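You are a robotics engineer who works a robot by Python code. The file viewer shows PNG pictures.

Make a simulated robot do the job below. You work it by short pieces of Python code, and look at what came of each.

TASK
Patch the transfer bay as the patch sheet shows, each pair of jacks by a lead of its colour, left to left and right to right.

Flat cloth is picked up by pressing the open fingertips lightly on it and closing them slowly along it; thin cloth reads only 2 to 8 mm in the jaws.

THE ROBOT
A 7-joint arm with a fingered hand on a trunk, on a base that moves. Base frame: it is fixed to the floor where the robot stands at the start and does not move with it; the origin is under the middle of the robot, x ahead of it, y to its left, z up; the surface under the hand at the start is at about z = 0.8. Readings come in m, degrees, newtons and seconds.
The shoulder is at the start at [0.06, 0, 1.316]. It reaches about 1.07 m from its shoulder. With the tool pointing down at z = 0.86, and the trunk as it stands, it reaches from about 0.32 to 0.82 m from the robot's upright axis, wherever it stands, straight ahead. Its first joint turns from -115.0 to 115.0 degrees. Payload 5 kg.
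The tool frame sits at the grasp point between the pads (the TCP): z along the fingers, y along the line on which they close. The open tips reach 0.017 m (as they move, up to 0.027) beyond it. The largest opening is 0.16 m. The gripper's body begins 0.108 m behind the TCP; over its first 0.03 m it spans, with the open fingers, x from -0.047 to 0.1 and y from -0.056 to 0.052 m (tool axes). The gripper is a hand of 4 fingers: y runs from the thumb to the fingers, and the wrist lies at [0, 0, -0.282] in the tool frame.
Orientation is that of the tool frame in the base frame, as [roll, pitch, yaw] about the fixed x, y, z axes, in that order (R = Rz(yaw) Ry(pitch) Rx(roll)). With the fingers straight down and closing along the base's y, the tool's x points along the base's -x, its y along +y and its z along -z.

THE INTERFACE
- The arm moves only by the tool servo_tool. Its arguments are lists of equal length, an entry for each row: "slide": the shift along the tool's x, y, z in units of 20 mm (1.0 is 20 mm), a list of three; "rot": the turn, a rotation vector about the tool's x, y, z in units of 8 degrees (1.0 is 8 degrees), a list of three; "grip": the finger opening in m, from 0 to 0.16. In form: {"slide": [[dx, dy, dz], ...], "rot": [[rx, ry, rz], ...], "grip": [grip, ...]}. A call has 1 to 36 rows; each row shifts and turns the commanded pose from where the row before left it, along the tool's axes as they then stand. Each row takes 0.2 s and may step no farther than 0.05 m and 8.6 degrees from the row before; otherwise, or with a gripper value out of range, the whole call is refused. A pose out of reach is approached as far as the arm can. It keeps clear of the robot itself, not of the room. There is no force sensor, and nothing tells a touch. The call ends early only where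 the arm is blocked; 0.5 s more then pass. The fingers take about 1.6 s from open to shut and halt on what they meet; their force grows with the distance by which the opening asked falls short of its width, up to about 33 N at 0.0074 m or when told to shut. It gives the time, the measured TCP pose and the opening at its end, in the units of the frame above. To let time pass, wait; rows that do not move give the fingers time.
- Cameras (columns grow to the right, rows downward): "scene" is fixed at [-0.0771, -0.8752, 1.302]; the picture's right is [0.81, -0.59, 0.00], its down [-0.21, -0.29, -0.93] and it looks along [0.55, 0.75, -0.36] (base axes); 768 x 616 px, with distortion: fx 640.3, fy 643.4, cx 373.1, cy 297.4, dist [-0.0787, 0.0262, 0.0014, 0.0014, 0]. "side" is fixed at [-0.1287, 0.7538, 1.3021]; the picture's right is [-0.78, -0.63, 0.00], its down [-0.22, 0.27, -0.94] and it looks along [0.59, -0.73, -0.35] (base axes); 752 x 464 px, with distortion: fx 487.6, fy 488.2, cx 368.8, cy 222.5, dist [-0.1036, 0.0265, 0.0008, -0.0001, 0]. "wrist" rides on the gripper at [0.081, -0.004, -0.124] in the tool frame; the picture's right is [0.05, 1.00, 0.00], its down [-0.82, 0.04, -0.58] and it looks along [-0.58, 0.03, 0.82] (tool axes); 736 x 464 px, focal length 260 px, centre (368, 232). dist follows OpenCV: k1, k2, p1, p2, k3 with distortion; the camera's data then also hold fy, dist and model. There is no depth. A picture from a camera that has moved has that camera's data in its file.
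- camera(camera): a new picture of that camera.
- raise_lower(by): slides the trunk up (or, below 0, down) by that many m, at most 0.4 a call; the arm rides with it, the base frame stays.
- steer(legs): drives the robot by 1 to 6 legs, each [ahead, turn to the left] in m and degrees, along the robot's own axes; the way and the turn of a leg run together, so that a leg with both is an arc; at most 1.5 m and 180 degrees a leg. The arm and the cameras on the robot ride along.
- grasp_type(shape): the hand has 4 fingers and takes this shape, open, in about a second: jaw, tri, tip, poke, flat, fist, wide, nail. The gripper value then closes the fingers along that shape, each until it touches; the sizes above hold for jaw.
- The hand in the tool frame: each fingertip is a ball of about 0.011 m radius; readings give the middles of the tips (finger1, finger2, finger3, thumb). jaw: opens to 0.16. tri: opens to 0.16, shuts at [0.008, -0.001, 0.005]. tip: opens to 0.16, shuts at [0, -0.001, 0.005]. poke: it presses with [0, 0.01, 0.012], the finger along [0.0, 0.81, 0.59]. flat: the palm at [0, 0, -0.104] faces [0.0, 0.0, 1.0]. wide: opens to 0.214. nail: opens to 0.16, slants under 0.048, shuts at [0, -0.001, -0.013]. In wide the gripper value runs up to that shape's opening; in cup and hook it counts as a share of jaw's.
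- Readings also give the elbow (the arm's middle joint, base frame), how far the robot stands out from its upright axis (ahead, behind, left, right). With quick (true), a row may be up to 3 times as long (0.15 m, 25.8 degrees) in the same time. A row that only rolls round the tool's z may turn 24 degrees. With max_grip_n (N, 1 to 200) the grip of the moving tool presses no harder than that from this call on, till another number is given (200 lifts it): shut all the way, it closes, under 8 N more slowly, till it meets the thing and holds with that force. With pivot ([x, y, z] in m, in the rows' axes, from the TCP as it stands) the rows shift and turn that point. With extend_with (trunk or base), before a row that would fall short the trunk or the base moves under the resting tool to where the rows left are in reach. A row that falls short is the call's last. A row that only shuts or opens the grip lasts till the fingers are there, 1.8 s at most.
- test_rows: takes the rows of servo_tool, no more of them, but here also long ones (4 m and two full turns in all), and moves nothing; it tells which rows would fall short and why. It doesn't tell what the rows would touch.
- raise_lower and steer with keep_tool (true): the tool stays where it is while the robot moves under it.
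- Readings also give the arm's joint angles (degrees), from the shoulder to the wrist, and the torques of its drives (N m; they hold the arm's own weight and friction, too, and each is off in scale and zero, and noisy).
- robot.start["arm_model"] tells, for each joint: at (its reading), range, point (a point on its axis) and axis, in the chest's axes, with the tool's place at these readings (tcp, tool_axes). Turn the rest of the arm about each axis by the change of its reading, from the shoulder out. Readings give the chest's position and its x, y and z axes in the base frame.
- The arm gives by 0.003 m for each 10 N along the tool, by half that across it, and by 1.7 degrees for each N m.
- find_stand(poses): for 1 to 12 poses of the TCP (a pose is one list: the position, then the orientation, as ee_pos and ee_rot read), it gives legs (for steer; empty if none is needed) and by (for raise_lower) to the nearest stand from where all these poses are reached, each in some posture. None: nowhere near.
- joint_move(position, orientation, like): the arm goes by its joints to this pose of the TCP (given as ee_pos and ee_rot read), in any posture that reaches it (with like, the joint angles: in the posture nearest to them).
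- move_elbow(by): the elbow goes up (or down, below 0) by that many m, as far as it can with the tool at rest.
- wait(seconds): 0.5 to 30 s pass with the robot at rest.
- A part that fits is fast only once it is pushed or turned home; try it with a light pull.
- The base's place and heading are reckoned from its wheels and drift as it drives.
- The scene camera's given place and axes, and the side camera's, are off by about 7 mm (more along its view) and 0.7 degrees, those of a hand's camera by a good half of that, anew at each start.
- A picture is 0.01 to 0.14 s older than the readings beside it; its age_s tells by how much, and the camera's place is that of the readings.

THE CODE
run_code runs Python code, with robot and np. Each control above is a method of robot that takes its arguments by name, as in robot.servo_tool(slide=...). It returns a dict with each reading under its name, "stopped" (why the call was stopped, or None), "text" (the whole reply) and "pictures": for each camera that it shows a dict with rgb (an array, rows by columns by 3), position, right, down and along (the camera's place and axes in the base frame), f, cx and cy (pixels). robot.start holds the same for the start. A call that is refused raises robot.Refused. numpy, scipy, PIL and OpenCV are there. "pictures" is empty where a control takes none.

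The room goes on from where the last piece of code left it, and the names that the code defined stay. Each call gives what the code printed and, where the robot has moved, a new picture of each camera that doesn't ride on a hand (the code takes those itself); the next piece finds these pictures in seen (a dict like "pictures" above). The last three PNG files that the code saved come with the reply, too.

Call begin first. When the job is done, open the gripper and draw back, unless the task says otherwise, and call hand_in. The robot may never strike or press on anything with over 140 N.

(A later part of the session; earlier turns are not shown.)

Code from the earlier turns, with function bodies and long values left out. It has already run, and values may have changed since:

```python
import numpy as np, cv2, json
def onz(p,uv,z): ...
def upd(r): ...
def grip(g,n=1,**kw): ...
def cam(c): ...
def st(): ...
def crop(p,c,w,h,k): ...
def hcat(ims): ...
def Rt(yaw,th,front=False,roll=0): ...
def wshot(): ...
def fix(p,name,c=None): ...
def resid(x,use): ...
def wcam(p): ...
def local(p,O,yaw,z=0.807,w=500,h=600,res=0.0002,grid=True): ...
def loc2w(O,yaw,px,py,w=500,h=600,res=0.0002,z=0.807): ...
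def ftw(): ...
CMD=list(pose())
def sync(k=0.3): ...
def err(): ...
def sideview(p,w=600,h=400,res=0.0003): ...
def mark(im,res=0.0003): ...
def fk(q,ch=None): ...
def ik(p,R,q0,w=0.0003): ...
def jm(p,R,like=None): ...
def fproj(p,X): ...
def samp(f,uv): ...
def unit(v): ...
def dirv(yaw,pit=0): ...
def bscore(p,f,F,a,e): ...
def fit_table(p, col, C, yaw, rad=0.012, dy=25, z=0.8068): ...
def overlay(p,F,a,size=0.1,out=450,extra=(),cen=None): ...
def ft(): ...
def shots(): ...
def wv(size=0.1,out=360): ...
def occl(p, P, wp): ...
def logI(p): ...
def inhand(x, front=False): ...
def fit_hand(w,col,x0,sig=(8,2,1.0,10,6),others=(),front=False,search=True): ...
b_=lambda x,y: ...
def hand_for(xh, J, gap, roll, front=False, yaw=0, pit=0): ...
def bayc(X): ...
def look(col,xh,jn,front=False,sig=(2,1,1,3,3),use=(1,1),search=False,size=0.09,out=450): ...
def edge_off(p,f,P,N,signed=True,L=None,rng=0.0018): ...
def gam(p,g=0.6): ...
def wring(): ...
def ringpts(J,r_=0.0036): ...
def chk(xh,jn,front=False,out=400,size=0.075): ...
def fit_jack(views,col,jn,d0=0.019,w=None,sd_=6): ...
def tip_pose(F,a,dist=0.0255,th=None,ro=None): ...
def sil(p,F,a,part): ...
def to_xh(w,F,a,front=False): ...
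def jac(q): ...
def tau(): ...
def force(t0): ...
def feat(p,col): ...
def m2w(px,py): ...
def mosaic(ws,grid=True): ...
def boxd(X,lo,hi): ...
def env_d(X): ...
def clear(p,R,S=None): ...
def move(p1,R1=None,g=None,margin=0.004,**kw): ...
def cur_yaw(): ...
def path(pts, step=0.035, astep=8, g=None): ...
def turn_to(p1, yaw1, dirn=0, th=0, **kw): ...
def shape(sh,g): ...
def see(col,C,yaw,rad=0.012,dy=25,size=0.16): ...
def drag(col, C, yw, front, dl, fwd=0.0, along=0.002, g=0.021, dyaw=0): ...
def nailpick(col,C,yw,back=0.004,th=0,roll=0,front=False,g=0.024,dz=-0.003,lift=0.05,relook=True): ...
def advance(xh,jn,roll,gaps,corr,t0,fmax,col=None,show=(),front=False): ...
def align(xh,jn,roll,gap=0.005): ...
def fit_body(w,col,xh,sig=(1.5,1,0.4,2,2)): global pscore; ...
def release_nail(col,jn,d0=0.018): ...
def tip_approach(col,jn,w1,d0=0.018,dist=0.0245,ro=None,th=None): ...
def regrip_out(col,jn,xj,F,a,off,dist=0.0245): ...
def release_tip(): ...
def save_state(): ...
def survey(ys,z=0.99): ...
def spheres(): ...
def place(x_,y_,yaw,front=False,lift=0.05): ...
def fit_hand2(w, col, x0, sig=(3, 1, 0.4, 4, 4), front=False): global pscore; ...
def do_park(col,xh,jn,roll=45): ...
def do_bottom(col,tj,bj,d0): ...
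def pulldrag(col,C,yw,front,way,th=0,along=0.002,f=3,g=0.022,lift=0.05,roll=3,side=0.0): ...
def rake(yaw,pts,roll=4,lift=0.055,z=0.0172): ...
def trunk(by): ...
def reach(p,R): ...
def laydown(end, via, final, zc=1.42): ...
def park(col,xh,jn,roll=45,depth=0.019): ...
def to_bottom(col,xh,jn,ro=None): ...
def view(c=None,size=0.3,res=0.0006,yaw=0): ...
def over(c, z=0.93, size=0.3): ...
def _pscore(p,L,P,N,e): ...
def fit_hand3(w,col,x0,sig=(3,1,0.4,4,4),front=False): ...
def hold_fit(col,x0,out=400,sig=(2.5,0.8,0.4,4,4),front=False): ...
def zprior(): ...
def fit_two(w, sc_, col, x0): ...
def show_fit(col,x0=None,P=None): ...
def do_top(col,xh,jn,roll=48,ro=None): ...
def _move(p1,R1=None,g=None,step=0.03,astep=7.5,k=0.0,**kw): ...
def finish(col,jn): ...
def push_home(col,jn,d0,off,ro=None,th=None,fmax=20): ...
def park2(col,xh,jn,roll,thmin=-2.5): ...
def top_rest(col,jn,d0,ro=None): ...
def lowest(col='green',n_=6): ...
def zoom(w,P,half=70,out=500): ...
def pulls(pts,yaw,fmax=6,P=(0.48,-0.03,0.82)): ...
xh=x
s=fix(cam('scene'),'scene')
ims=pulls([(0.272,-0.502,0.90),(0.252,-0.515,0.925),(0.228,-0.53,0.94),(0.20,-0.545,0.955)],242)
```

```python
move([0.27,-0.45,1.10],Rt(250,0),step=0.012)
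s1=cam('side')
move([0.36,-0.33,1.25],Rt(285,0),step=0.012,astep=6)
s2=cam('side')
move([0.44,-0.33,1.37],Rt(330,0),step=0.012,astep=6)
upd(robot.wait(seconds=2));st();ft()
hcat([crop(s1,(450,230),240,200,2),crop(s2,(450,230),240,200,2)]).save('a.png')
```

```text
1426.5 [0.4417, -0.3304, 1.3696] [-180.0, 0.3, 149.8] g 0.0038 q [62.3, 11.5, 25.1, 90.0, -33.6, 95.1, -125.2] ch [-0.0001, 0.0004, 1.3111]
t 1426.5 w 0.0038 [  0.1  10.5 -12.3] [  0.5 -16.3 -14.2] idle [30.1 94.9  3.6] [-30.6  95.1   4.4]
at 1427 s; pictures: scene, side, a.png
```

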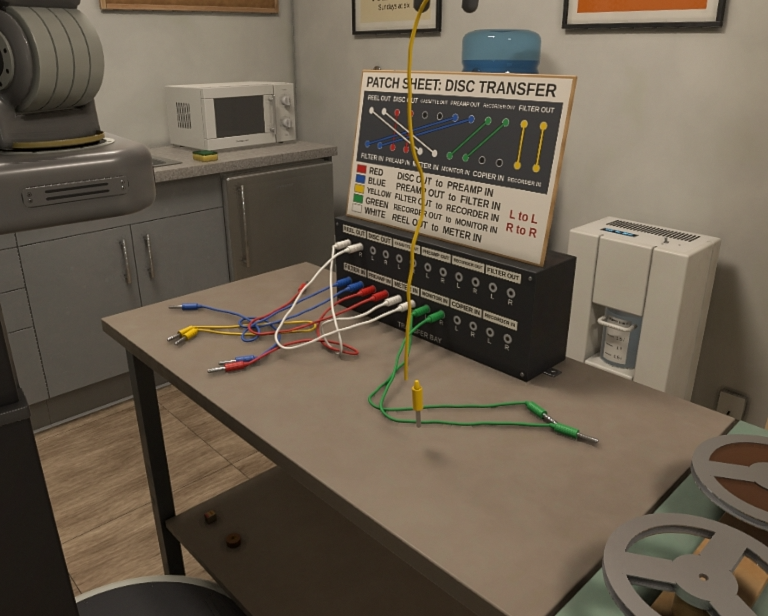

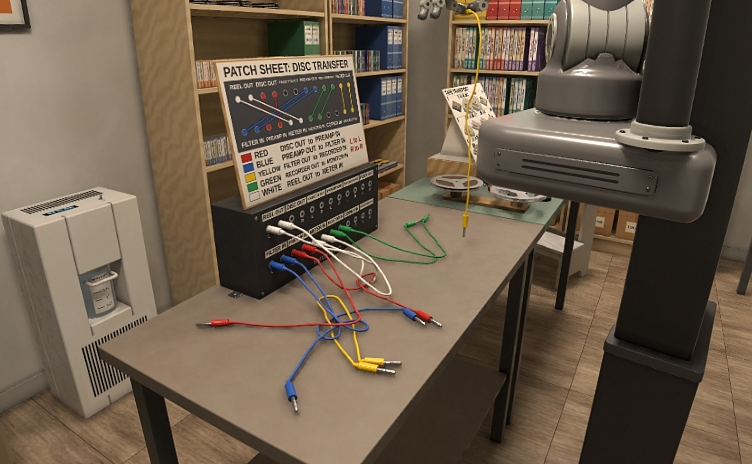

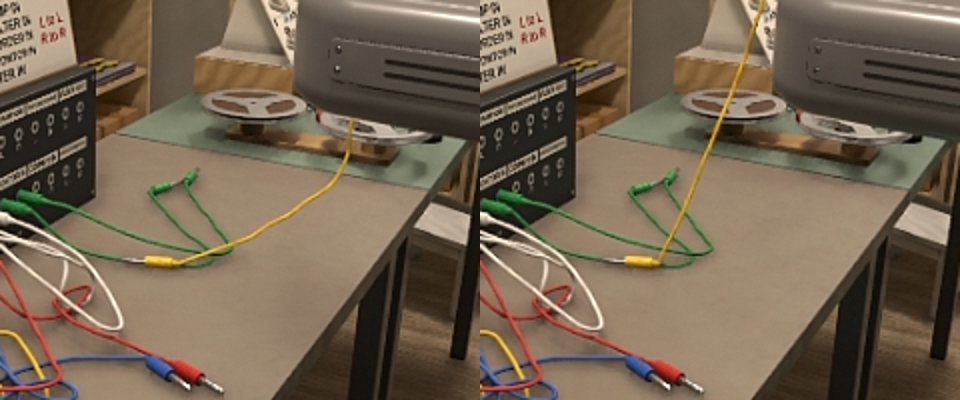

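```python
move([0.48,-0.46,1.36],Rt(-15,0),step=0.008,astep=3);upd(robot.wait(seconds=4))
move([0.48,-0.46,1.31],step=0.01)
path([((0.48,-0.42,1.25),Rt(-10,0)),((0.48,-0.36,1.13),Rt(-5,0)),((0.48,-0.31,1.03),Rt(0,0)),((0.47,-0.28,0.98),Rt(0,0))],step=0.015)
xh,ims=show_fit('yellow',xh,[0.47,-0.28,0.98]);move([0.50,-0.23,0.98],Rt(7,0),step=0.02)
hcat(ims).save('a.png');st()
```

```text
wrist [19.9 -2.4 -3.1 -0.4  1.4] 39 both [19.  -2.4 -4.2 -0.1  1.4] 54 w 0.0038
1452.8 [0.5014, -0.2302, 0.9796] [-180.0, -0.2, -173.0] g 0.0038 q [46.9, 41.6, 23.2, 112.2, -39.1, 37.3, -110.0] ch [-0.0002, 0.0006, 1.3112]
at 1453 s; pictures: scene, side, a.png
```

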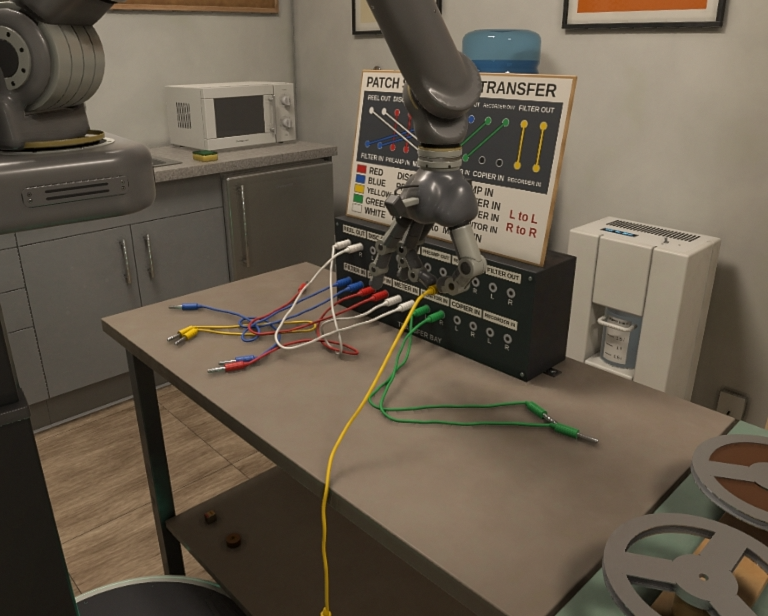

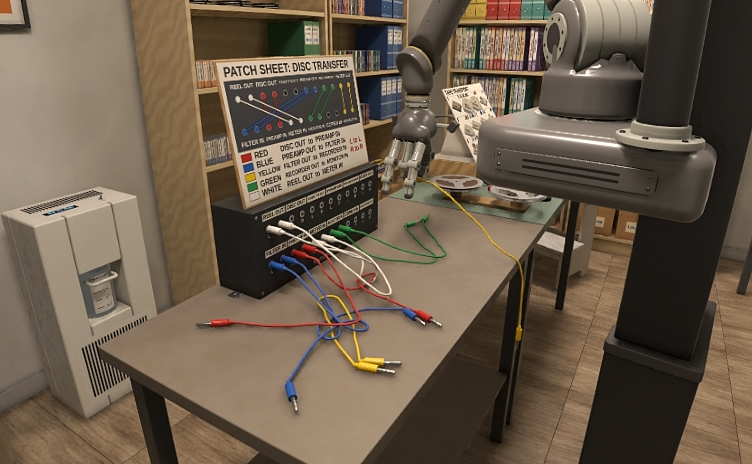

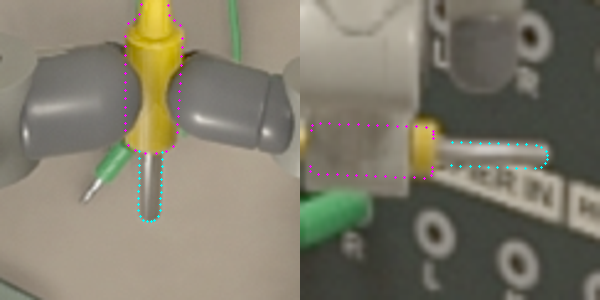

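```python
t0=tau()
move([0.44,-0.28,1.10],Rt(0,0),step=0.012)
move([0.40,-0.30,1.25],Rt(-10,0),step=0.01)
move([0.42,-0.33,1.37],Rt(-15,0),step=0.008);upd(robot.wait(seconds=2));ft();st()
```

```text
t 1466.6 w 0.0037 [  0.1  10.5 -12.3] [  0.5 -16.3 -14.2] idle [30.1 94.9  3.6] [-30.6  95.1   4.4]
1466.6 [0.4217, -0.3305, 1.3701] [179.8, 0.2, 164.9] g 0.0037 q [66.8, 9.4, 27.5, 92.6, -32.6, 94.6, -142.2] ch [-0.0001, 0.0004, 1.3112]
at 1467 s; pictures: scene, side
```

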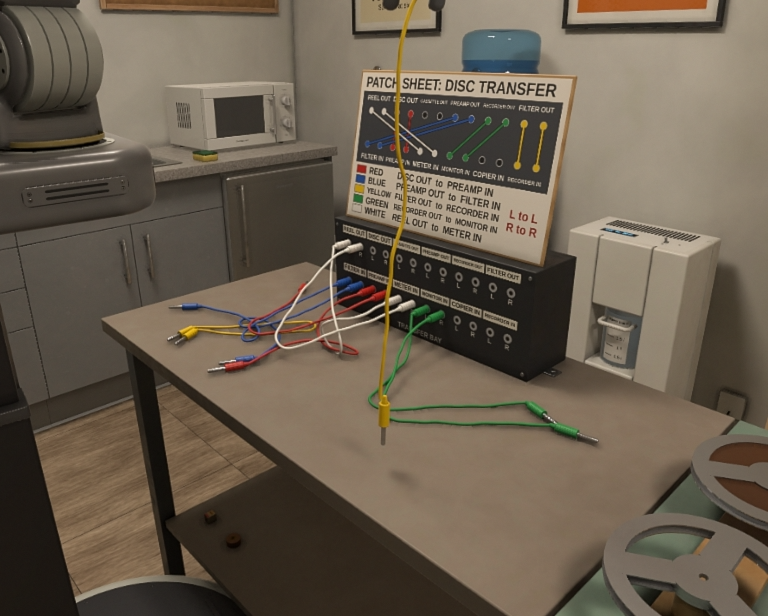

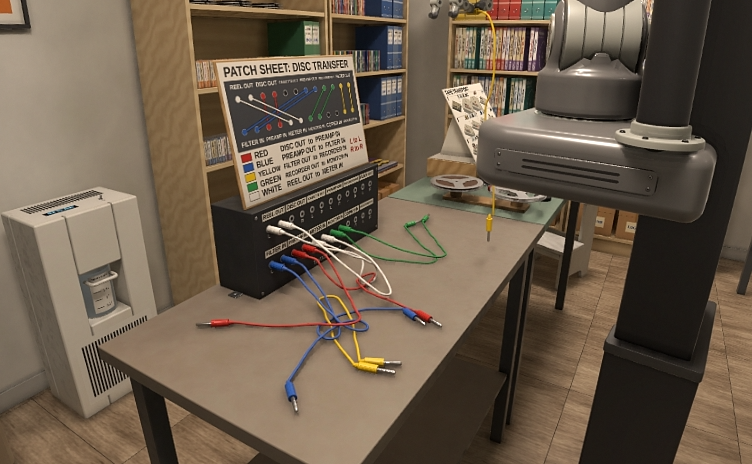

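```python
move([0.54,-0.48,1.355],Rt(-15,0),step=0.007,astep=3);upd(robot.wait(seconds=5))
ims=[]
for p,y_ in [((0.54,-0.48,1.315),-15),((0.555,-0.44,1.27),-10),((0.57,-0.39,1.22),-3),((0.575,-0.32,1.13),4)]:
    move(p,Rt(y_,0),step=0.01);ims.append(crop(cam('scene'),(520,400),400,360,1))
hcat(ims).save('a.png');st()
```

```text
1492.9 [0.575, -0.3214, 1.1304] [179.8, -0.1, -175.9] g 0.0034 q [55.1, 40.6, 33.7, 87.8, -43.9, 69.7, -128.1] ch [-0.0002, 0.0003, 1.3112]
at 1493 s; pictures: scene, side, a.png
```

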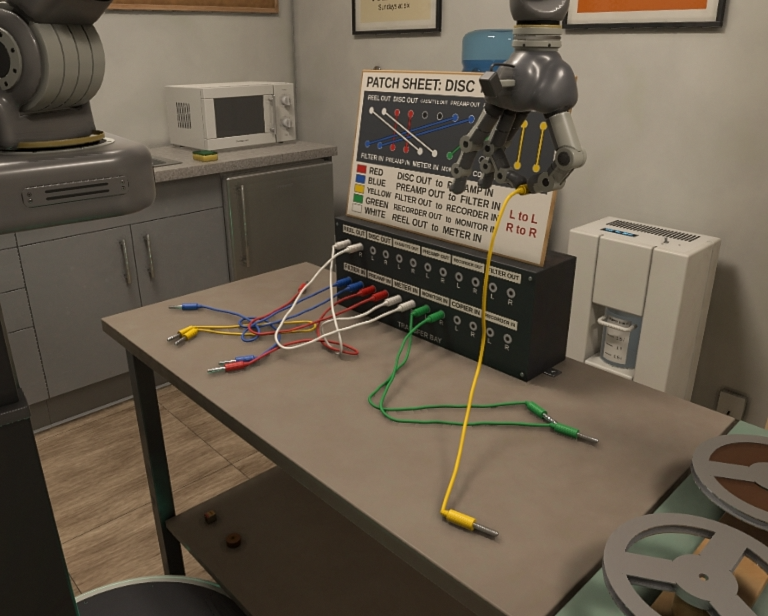

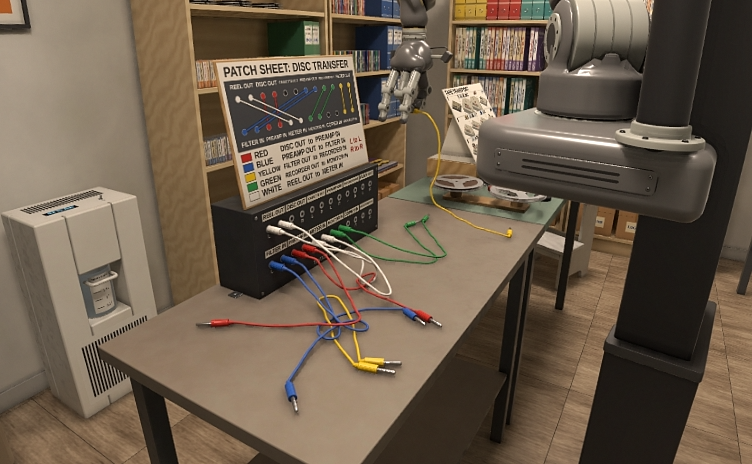

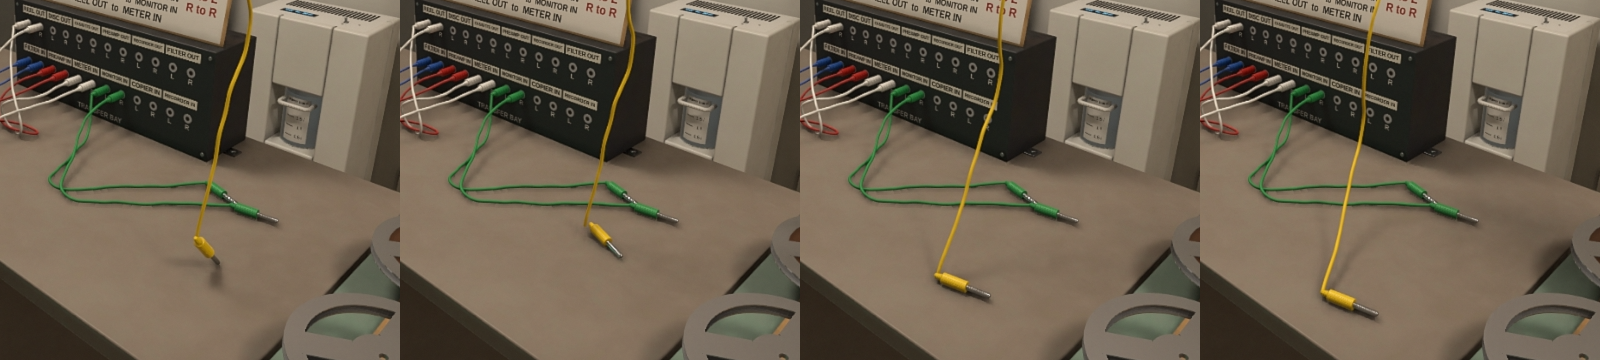

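```python
ims=[]
for p,y_ in [((0.575,-0.38,1.22),0),((0.57,-0.43,1.275),-5),((0.53,-0.33,1.27),10),((0.50,-0.24,1.24),25),((0.49,-0.17,1.13),35)]:
    move(p,Rt(y_,0),step=0.01,astep=4);ims.append(crop(cam('scene'),(520,400),400,360,0.8))
hcat(ims).save('a.png');st()
```

```text
1506.4 [0.4912, -0.1717, 1.1299] [-179.8, -0.2, -145.2] g 0.0036 q [59.4, 24.3, 44.3, 117.2, -37.9, 55.0, -140.9] ch [-0.0003, 0.0008, 1.3114]
at 1506 s; pictures: scene, side, a.png
```

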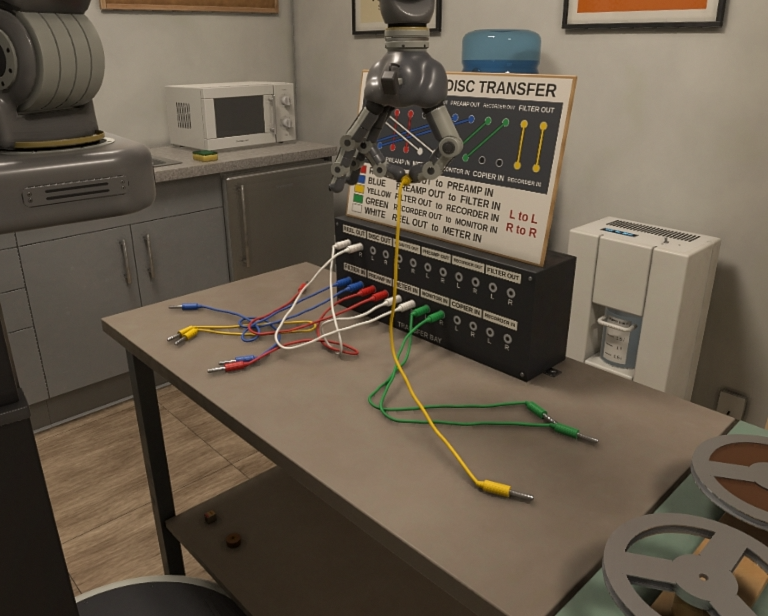

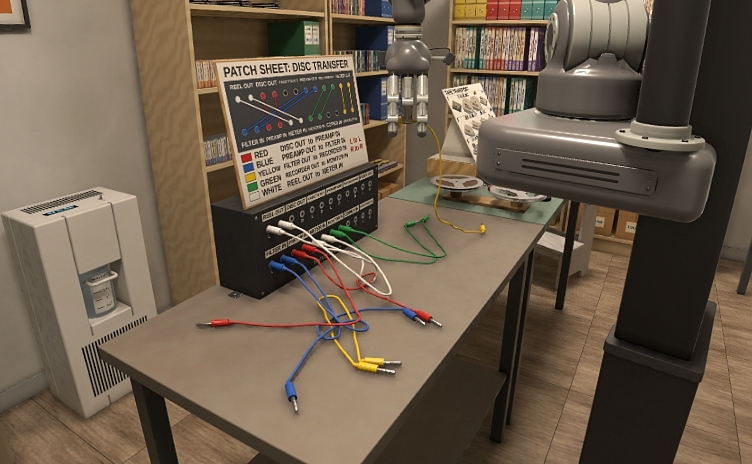

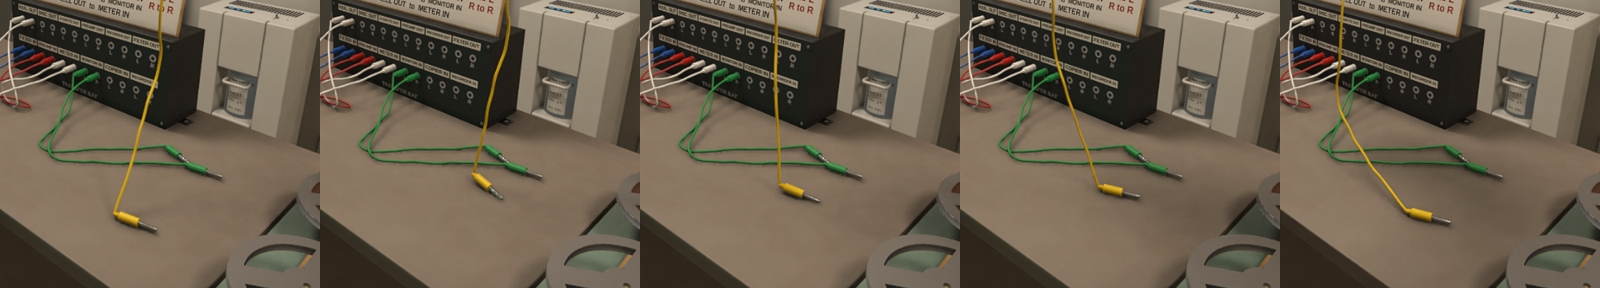

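```python
ims=[]
for p,y_ in [((0.50,-0.12,1.05),25),((0.50,-0.11,0.985),7)]:
    move(p,Rt(y_,0),step=0.01,astep=4);ims.append(crop(cam('scene'),(520,400),400,360,0.8))
xh,i2=show_fit('yellow',xh,[0.50,-0.12,0.985]);move([0.53,-0.17,0.98],Rt(7,0),step=0.015)
hcat(ims+i2).save('a.png');st()
```

```text
wrist [20.  -2.4 -2.7 -2.9  1.2] 37 both [19.8 -2.4 -3.  -2.3  0.9] 58 w 0.0036
1514.2 [0.5305, -0.1706, 0.9805] [179.9, -0.1, -173.4] g 0.0036 q [41.8, 42.5, 26.3, 111.6, -42.7, 38.8, -100.2] ch [-0.0001, 0.0009, 1.3114]
at 1514 s; pictures: scene, side, a.png
```

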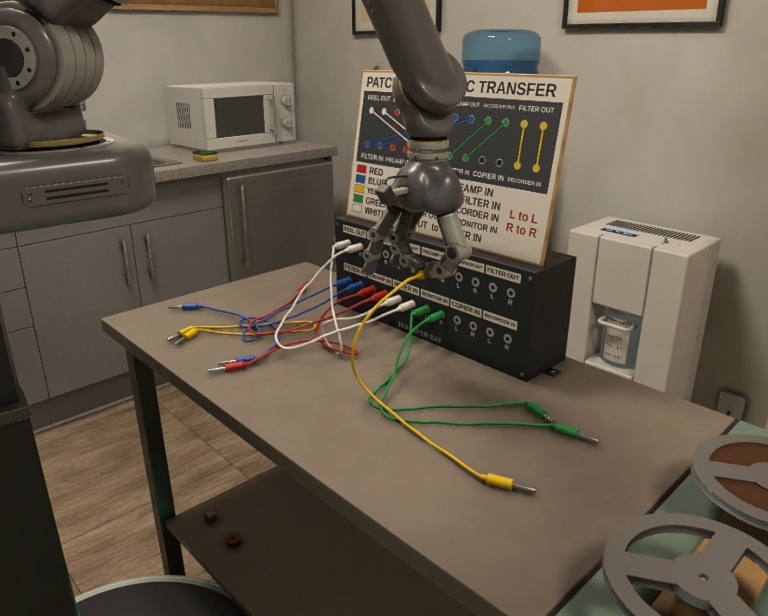

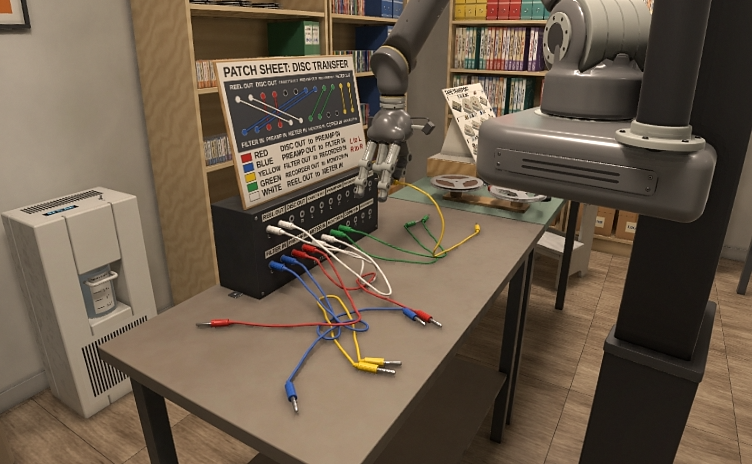

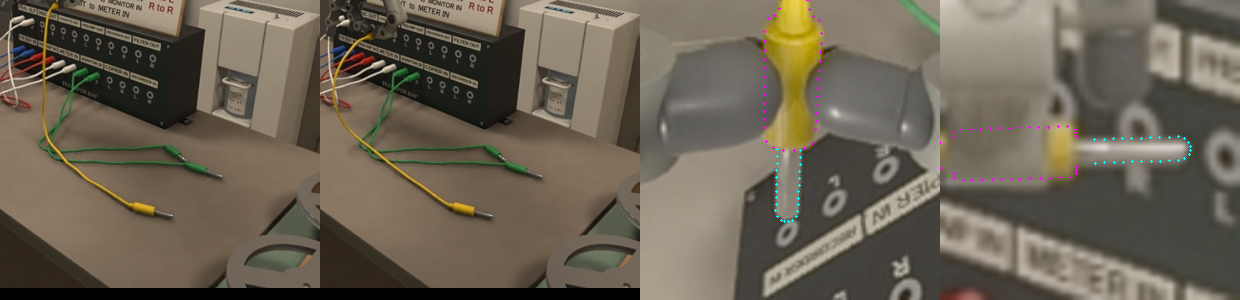

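```python
d0,ims=park2('yellow',xh,'T11',48);print(d0)
hcat(ims).save('a.png');st()
```

```text
nr 8 tip [-4. -1.  0.] dir [-0.2  0. ] err [ 0.5 -1.1  0.1] w 0.0036 [1.22, -31.43, 8.07, -4.63, 1.31, 1.43, 0.07]
1: tip [ 0.5 -0.4  0.8] F [ 0. -0.  0.] | 4: tip [ 3.4 -0.2  0.7] F [-1.  0. -1.] | 7: tip [7.8 0.2 0.7] F [ 0. -1. -0.] | 10: tip [10.2  0.4  0.4] F [-1.  1. -1.] | 15: tip [12.7  0.1  0.2] F [-5.  0. -1.] | 20: tip [18.3  0.5 -0.2] F [-6.  0. -1.]
0.018317176082200518
1523.4 [0.6176, -0.2054, 0.9451] [131.9, -2.3, -171.7] g 0.0036 q [49.6, 84.8, 37.7, 47.8, -37.6, 105.2, -161.1] ch [-0.0008, 0.0001, 1.3118]
at 1523 s; pictures: scene, side, a.png
```

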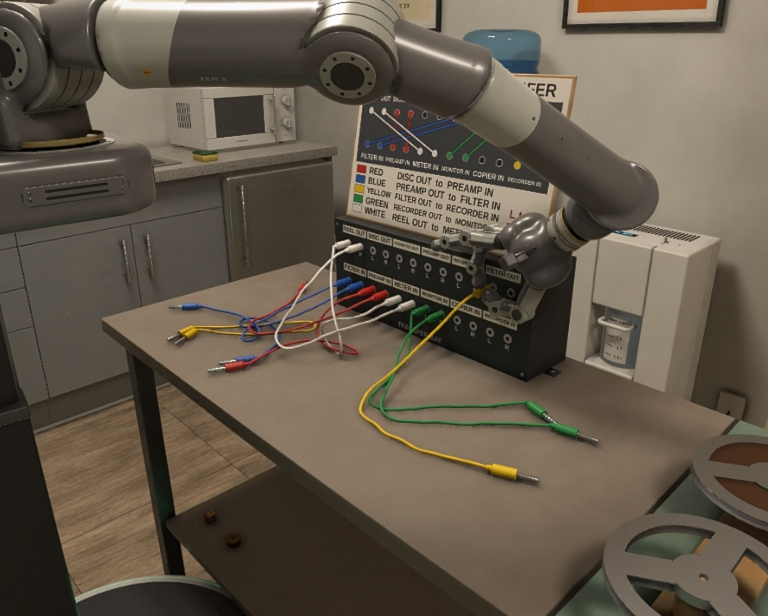

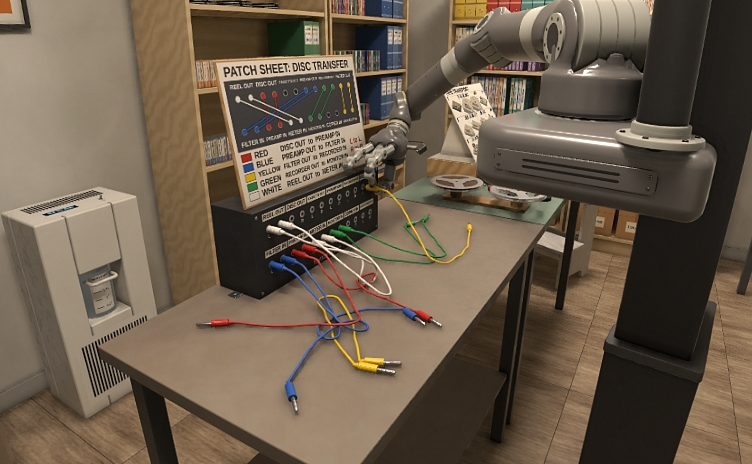

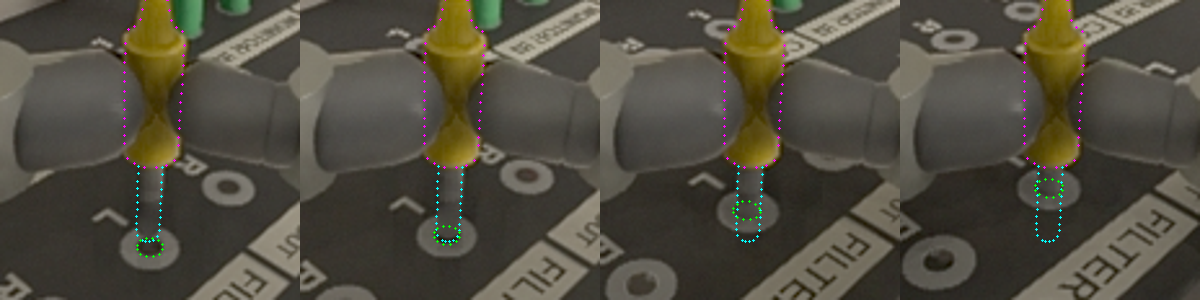

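```python
i2=do_bottom('yellow','T11','B11',d0)
hcat(i2).save('a.png')
```

```text
parked [17.8 -0.1 -0.5] 44 off [ 0.1 -0.1 -0.2] 11
regrip [23.1 -0.5  6.6 49.4 -0.5] w 0.0101
pull [2. 0. 1.] after [-0.  -0.1  0.  -0.3 -0.1] 10
nr 7 tip [-4.6  0.   0.2] dir [0.1 0.2] err [ 0.4 -0.8  0.2] w 0.0095 [1.28, -21.96, 14.0, 3.78, 0.72, 0.61, 0.14]
body check [-0.  -0.   0.3 -0.3 -0.1] 10
1: tip [ 1.6 -0.4 -0.7] F [-1. -0.  0.] | 5: tip [ 4.9  0.  -0.5] F [-1. -0.  0.] | 9: tip [ 9.2 -0.1  0.3] F [-2. -0.  1.] | 15: tip [14.2  0.2  0.6] F [-4. -1.  1.] | 19: tip [18.   0.1 -0. ] F [-4.  0.  1.]
26: [-50.6  -0.5  -0.5] F [-11.  -0.   0.] w 4.7 | 32: [-43.6  -0.4   0.2] F [-10.   0.  -0.] w 5.0 | 37: [-40.4  -0.9  -0. ] F [-10.   0.   0.] w 5.4 | 40: [-39.8  -1.   -0.4] F [-16.   0.   0.] w 6.5 | 42: [-39.5  -1.1   0. ] F [-20.   1.   0.] w 6.2
HOME? B11 [28.9 -0.4 -0.4] 18
1560.5 [0.5672, -0.236, 0.9341] [169.1, 24.8, -177.4] g 0.0201 q [66.2, 56.0, 35.1, 110.9, -17.6, 12.5, -130.8] ch [-0.0, -0.0006, 1.3128]
at 1560 s; pictures: scene, side, a.png
```

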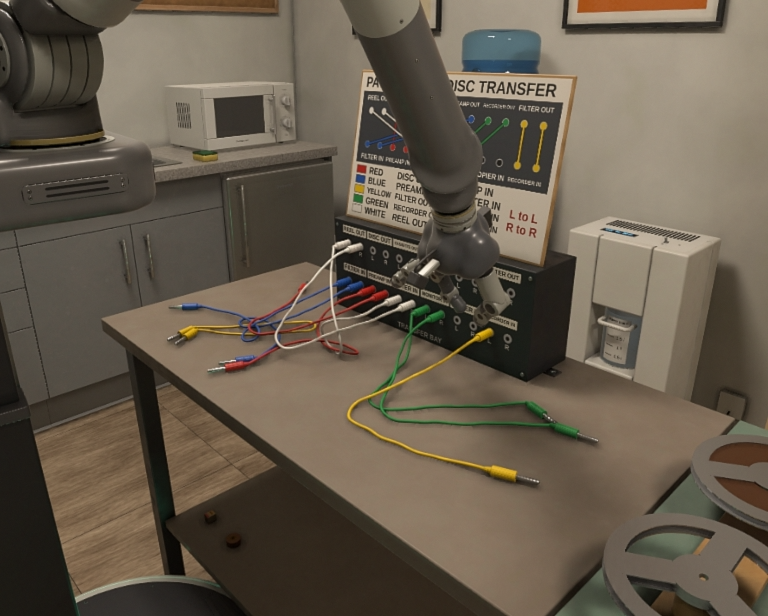

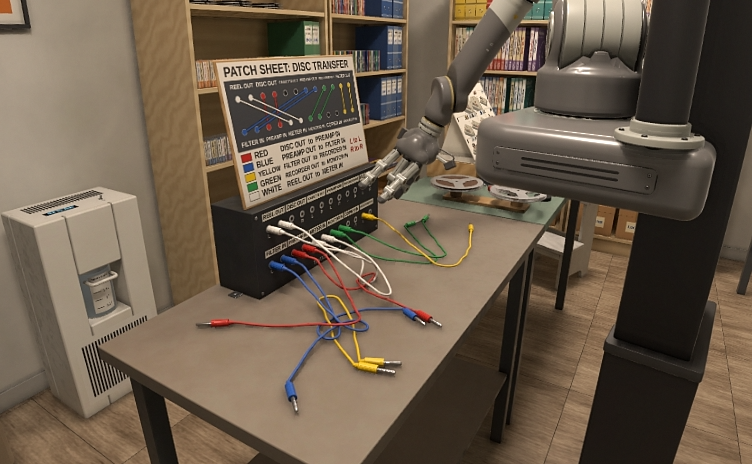

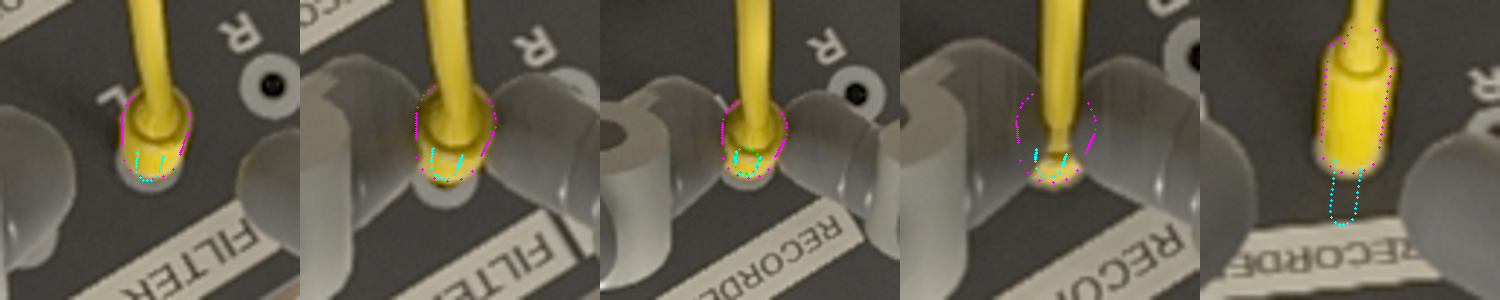

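```python
move([0.48,-0.2,1.02],Rt(7,0));move([0.45,0.05,1.04],Rt(7,0),step=0.04);move([0.40,0.27,1.02],Rt(7,0),step=0.04,g=0.16)
turn_to([0.33,0.28,0.95],195,-1,astep=8)
move([0.285,0.245,0.89],Rt(195,4))
YL,yL,sc,im=see('yellow',(0.28,0.237),195,0.008,15,0.2)
YR,yR,sc,im2=see('yellow',(0.283,0.218),210,0.008,15,0.2)
im3,w=view((0.30,0.23),0.24)
hcat([im,im2,im3]).save('a.png');st()
```

```text
plug yellow [0.2801 0.2373 0.8068] 201.4 score 0.41
plug yellow [0.2815 0.2196 0.8068] 213.7 score 0.39
1571.9 [0.2859, 0.2463, 0.8915] [-179.9, 3.9, 14.8] g 0.1582 q [-50.4, 44.3, -4.9, 134.0, 45.5, 8.7, 72.2] ch [-0.0007, 0.0003, 1.3147]
at 1572 s; pictures: scene, side, a.png
```

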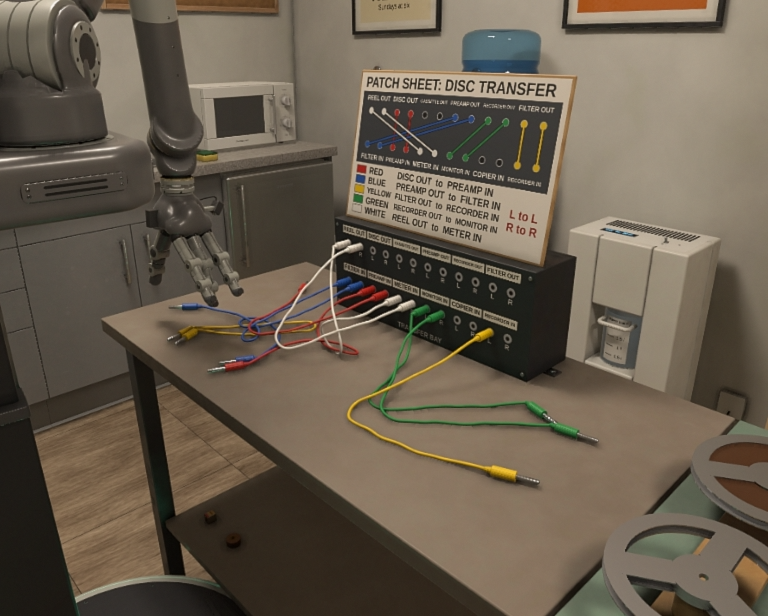

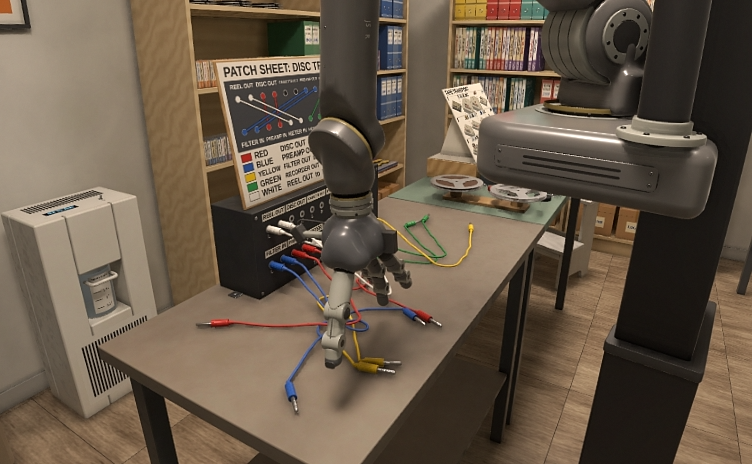

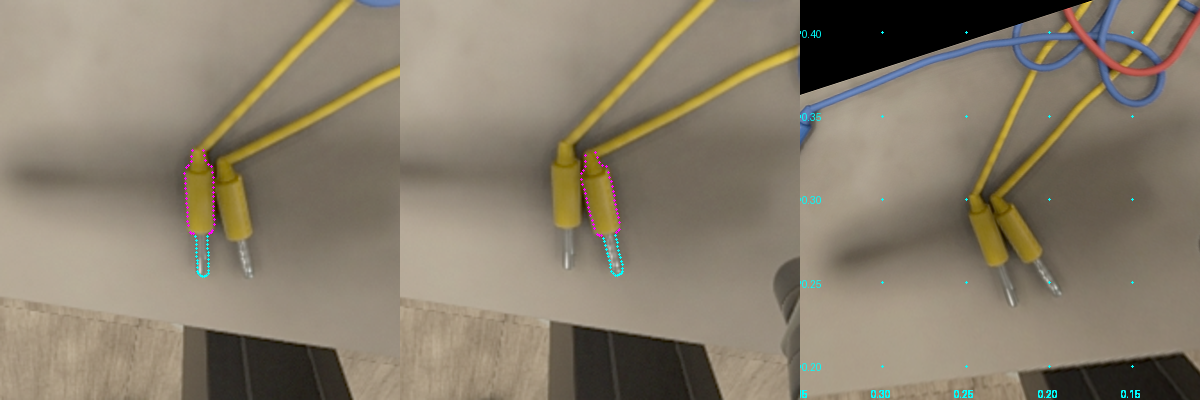

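```python
turn_to([0.30,0.31,0.93],-10,1,astep=8)
rake(-10,[(0.2415,0.2080),(0.256,0.218),(0.252,0.236),(0.252,0.254),(0.258,0.271),(0.265,0.281)],roll=7,z=0.0148)
move([0.29,0.33,0.92],Rt(-10,0))
turn_to([0.28,0.285,0.89],130,-1,th=4,astep=8)
YL,yL,sc,im=see('yellow',(0.29,0.263),127,0.012,30,0.2)
im3,w=view((0.30,0.25),0.24)
hcat([im,im3]).save('a.png');st()
```

```text
down [-1.2  0.8  2.5] [-0.4 -0.2 -0.1]
plug yellow [0.293  0.2737 0.8068] 139.7 score 0.49
1593.5 [0.2813, 0.2862, 0.8907] [-179.9, 3.9, -50.1] g 0.1588 q [-61.5, 45.5, -12.2, 132.9, 80.1, 14.5, 105.9] ch [0.0007, 0.0003, 1.3152]
at 1593 s; pictures: scene, side, a.png
```

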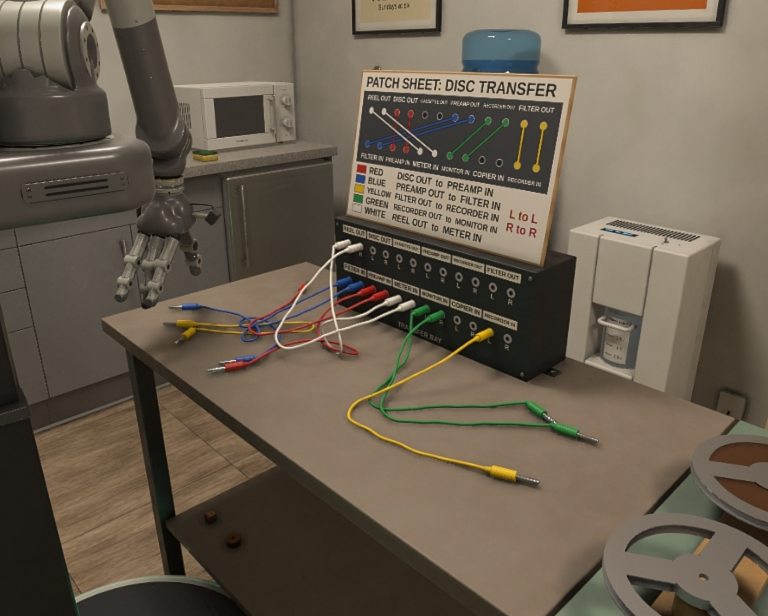

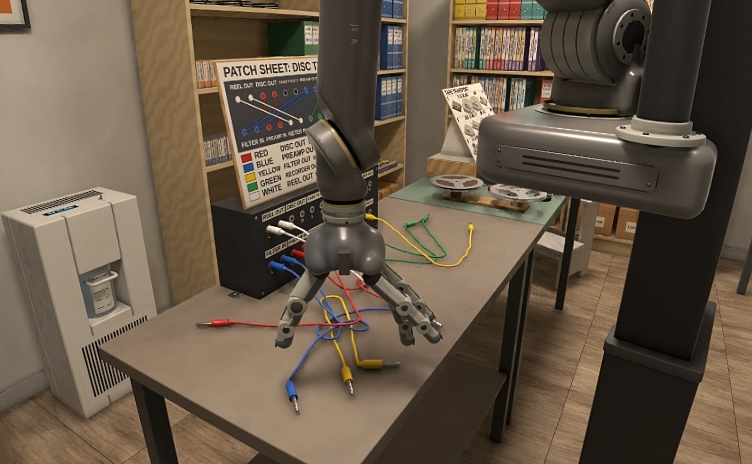

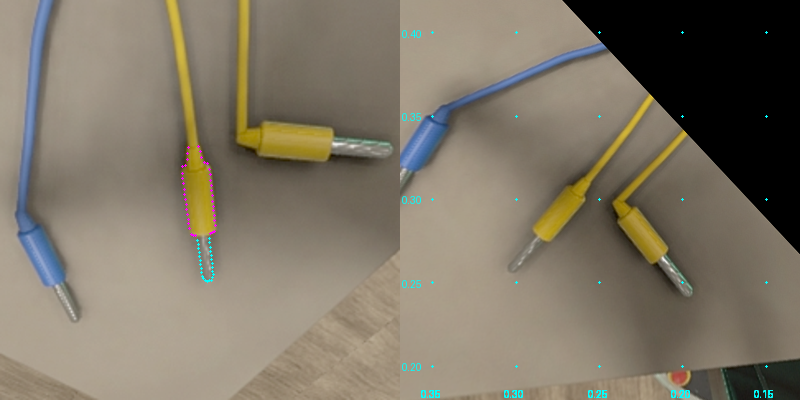

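```python
grip(0.022)
YL,yL,sc,im=pulldrag('yellow',YL,yL,False,[(0.283,0.292,142),(0.272,0.305,145)],along=0.003,th=3)
im3,w=view((0.30,0.27),0.24)
hcat([im,im3]).save('a.png');st()
```

```text
down [-0.2 -0.1  1. ] [ 0.9  0.6 -1.5]
w 0.0053 [-0. -0.  1.]
w 0.0041 [-0.9  0.5  1.5] [ 1.1 -0.1 -0.8]
w 0.0041 [-0.9 -0.6  2.5] [ 0.6 -0.7 -0.2]
plug yellow [0.2727 0.3006 0.8068] 143.8 score 0.48
1605.0 [0.2714, 0.3035, 0.8742] [177.0, 3.0, -35.3] g 0.0241 q [-69.6, 50.3, -17.1, 127.3, 63.4, 20.3, 110.3] ch [0.0005, -0.0008, 1.3153]
at 1605 s; pictures: scene, side, a.png
```

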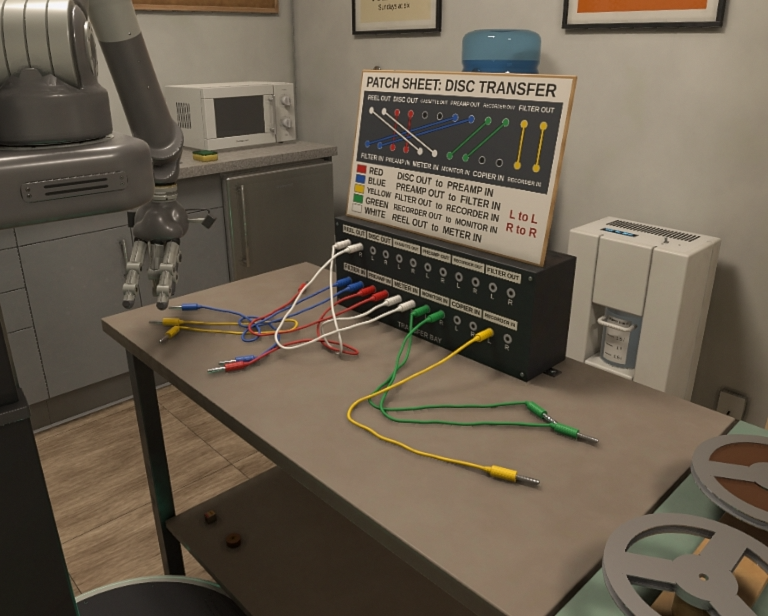

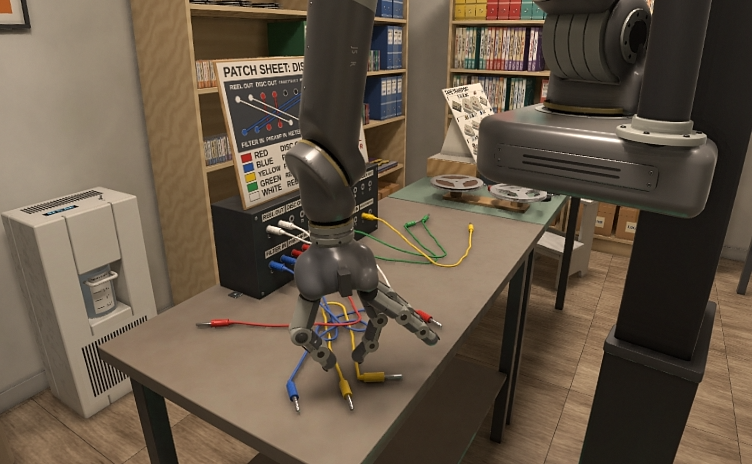

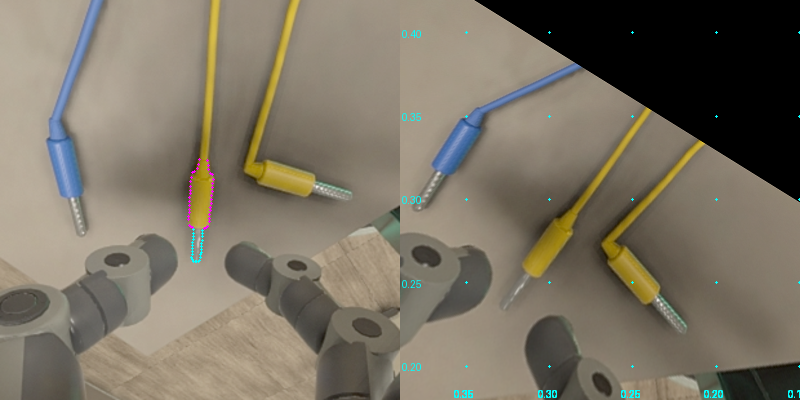

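```python
YR,yR,sc,im=see('yellow',(0.257,0.248),220,0.008,15,0.2)
piv=YR-dirv(yR)*0.023;print(piv)
move(CMD[0]+[0,0.01,0.04],g=0.16);turn_to([0.24,0.345,0.91],15,-1,astep=8)
pts=[tuple((piv+dirv(a_)*r_)[:2]) for a_,r_ in [(yR-21,0.052),(yR,0.052),(yR+18,0.052),(yR+36,0.052)]];print(np.round(pts,3))
rake(15,pts,roll=7,z=0.0148)
move([0.27,0.33,0.92],Rt(15,0))
turn_to([0.275,0.295,0.89],142,1,th=4,astep=8)
YL,yL,sc,im=see('yellow',YL,yL,0.012,30,0.2)
im3,w=view((0.30,0.27),0.24)
hcat([im,im3]).save('a.png');st()
```

```text
plug yellow [0.2564 0.25   0.8068] 220.7 score 0.44
[0.2739 0.265  0.8068]
time: 1608.9
ee_pos: [0.2539, 0.3319, 0.9116]
ee_rot: [179.9, -0.2, -105.8]
grip_width: 0.1588
shape: tip
fingertips: [[0.0304, 0.1244, -0.0152], [0.0003, 0.0899, 0.0056], [-0.0297, 0.1246, -0.0147], [0.0, -0.0933, 0.0036]]
joint angles: [-106.0, 59.7, -49.5, 129.6, 74.4, 48.0, 172.7]
joint torques: [1.31, -19.68, -8.82, -0.24, 0.16, 0.21, 0.0]
elbow: [-0.008, 0.3419, 1.4874]
out of reach, approached as far as the arm can: row 11 (row 11: the arm would meet the robot's body; short by 0.002 m and 7.0 degrees)
joints allow a turn about the tool's z of: [0.0, -360.0]
trunk travel left (down, up): [-0.924, 0.066]
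robot x, y, heading: [-0.0009, 0.0011, 0.1]
stands out: [0.363, 0.302, 0.424, 0.345]
chest position: [0.0002, -0.0006, 1.3149]
chest axes: [[1.0, 0.0, 0.0004], [0.0, 1.0, -0.0004], [-0.0004, 0.0004, 1.0]]
Traceback (most recent call last):
  File "code118", line 3, in <module>
    move(CMD[0]+[0,0.01,0.04],g=0.16);turn_to([0.24,0.345,0.91],15,-1,astep=8)
                                      ~~~~~~~^^^^^^^^^^^^^^^^^^^^^^^^^^^^^^^^^
  File "code33", line 48, in turn_to
    path([(p0+(p1-p0)*(i+1)/k,Rt(y0+d*(i+1)/k,th*(i+1)/k)) for i in range(k)],**kw)
    ~~~~^^^^^^^^^^^^^^^^^^^^^^^^^^^^^^^^^^^^^^^^^^^^^^^^^^^^^^^^^^^^^^^^^^^^^^^^^^^
  File "code33", line 40, in path
    CMD[:]=list(pose());print(r['text']);raise RuntimeError('fell short')
                                         ^^^^^^^^^^^^^^^^^^^^^^^^^^^^^^^^
RuntimeError: fell short
at 1609 s; pictures: scene, side
```

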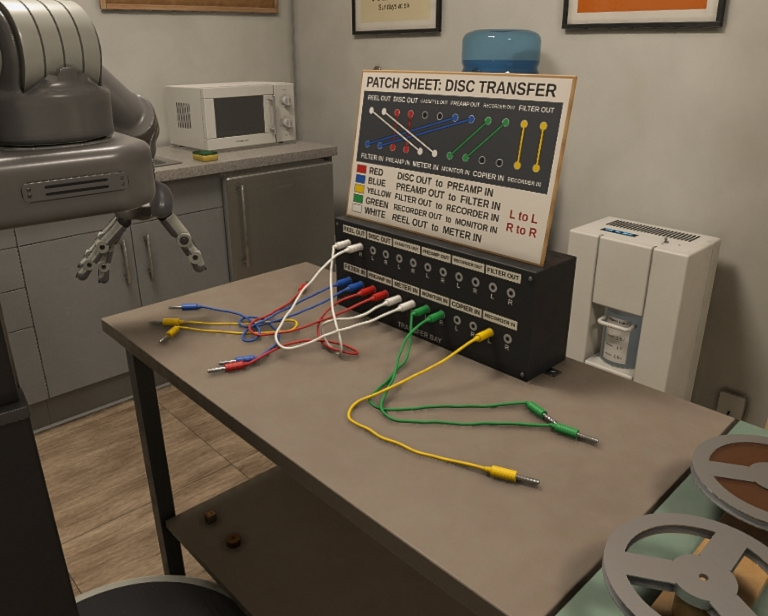

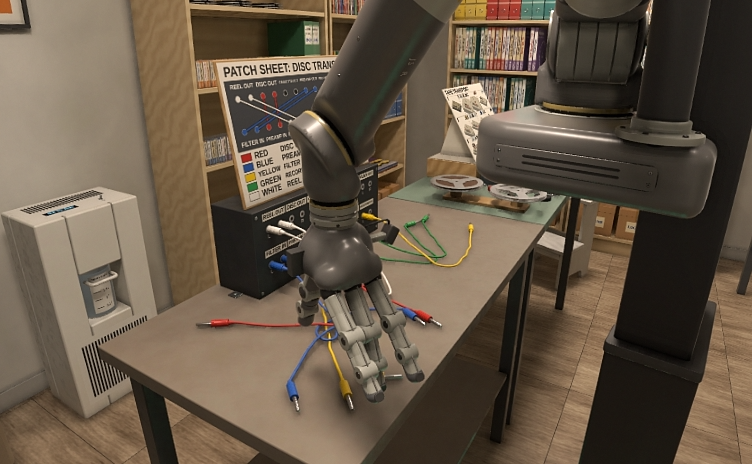

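```python
turn_to([0.32,0.30,0.95],200,1,astep=8);st()
turn_to([0.27,0.335,0.92],15,1,astep=8);st()
pts=[tuple((piv+dirv(a_)*r_)[:2]) for a_,r_ in [(yR-21,0.052),(yR,0.052),(yR+18,0.052),(yR+36,0.052)]];print(np.round(pts,3))
rake(15,pts,roll=7,z=0.0148)
move([0.29,0.32,0.92],Rt(15,0))
turn_to([0.275,0.295,0.89],142,-1,th=4,astep=8)
YL,yL,sc,im=see('yellow',YL,yL,0.012,30,0.2)
im3,w=view((0.30,0.27),0.24)
hcat([im,im3]).save('a.png');st()
```

```text
1613.0 [0.3205, 0.2994, 0.9489] [-179.7, -0.1, 20.0] g 0.1588 q [-77.4, 41.5, -30.9, 129.5, 51.3, 27.5, 60.4] ch [0.0007, -0.0008, 1.3149]
1618.3 [0.2706, 0.3336, 0.9198] [179.9, 0.1, -164.8] g 0.1588 q [-55.4, 40.8, 2.6, 128.7, -13.0, 12.0, -41.0] ch [-0.0008, -0.0, 1.3147]
[[0.225 0.248]
 [0.234 0.231]
 [0.247 0.221]
 [0.262 0.214]]
down [0.5 0.3 0.4] [-1.2  0.4 -3.2]
plug yellow [0.2724 0.2999 0.8068] 143.4 score 0.5
1632.9 [0.2749, 0.2941, 0.8913] [-179.9, 4.1, -38.5] g 0.1588 q [-76.9, 49.3, -26.6, 131.8, 79.8, 27.7, 94.0] ch [-0.0008, 0.0001, 1.315]
at 1633 s; pictures: scene, side, a.png
```

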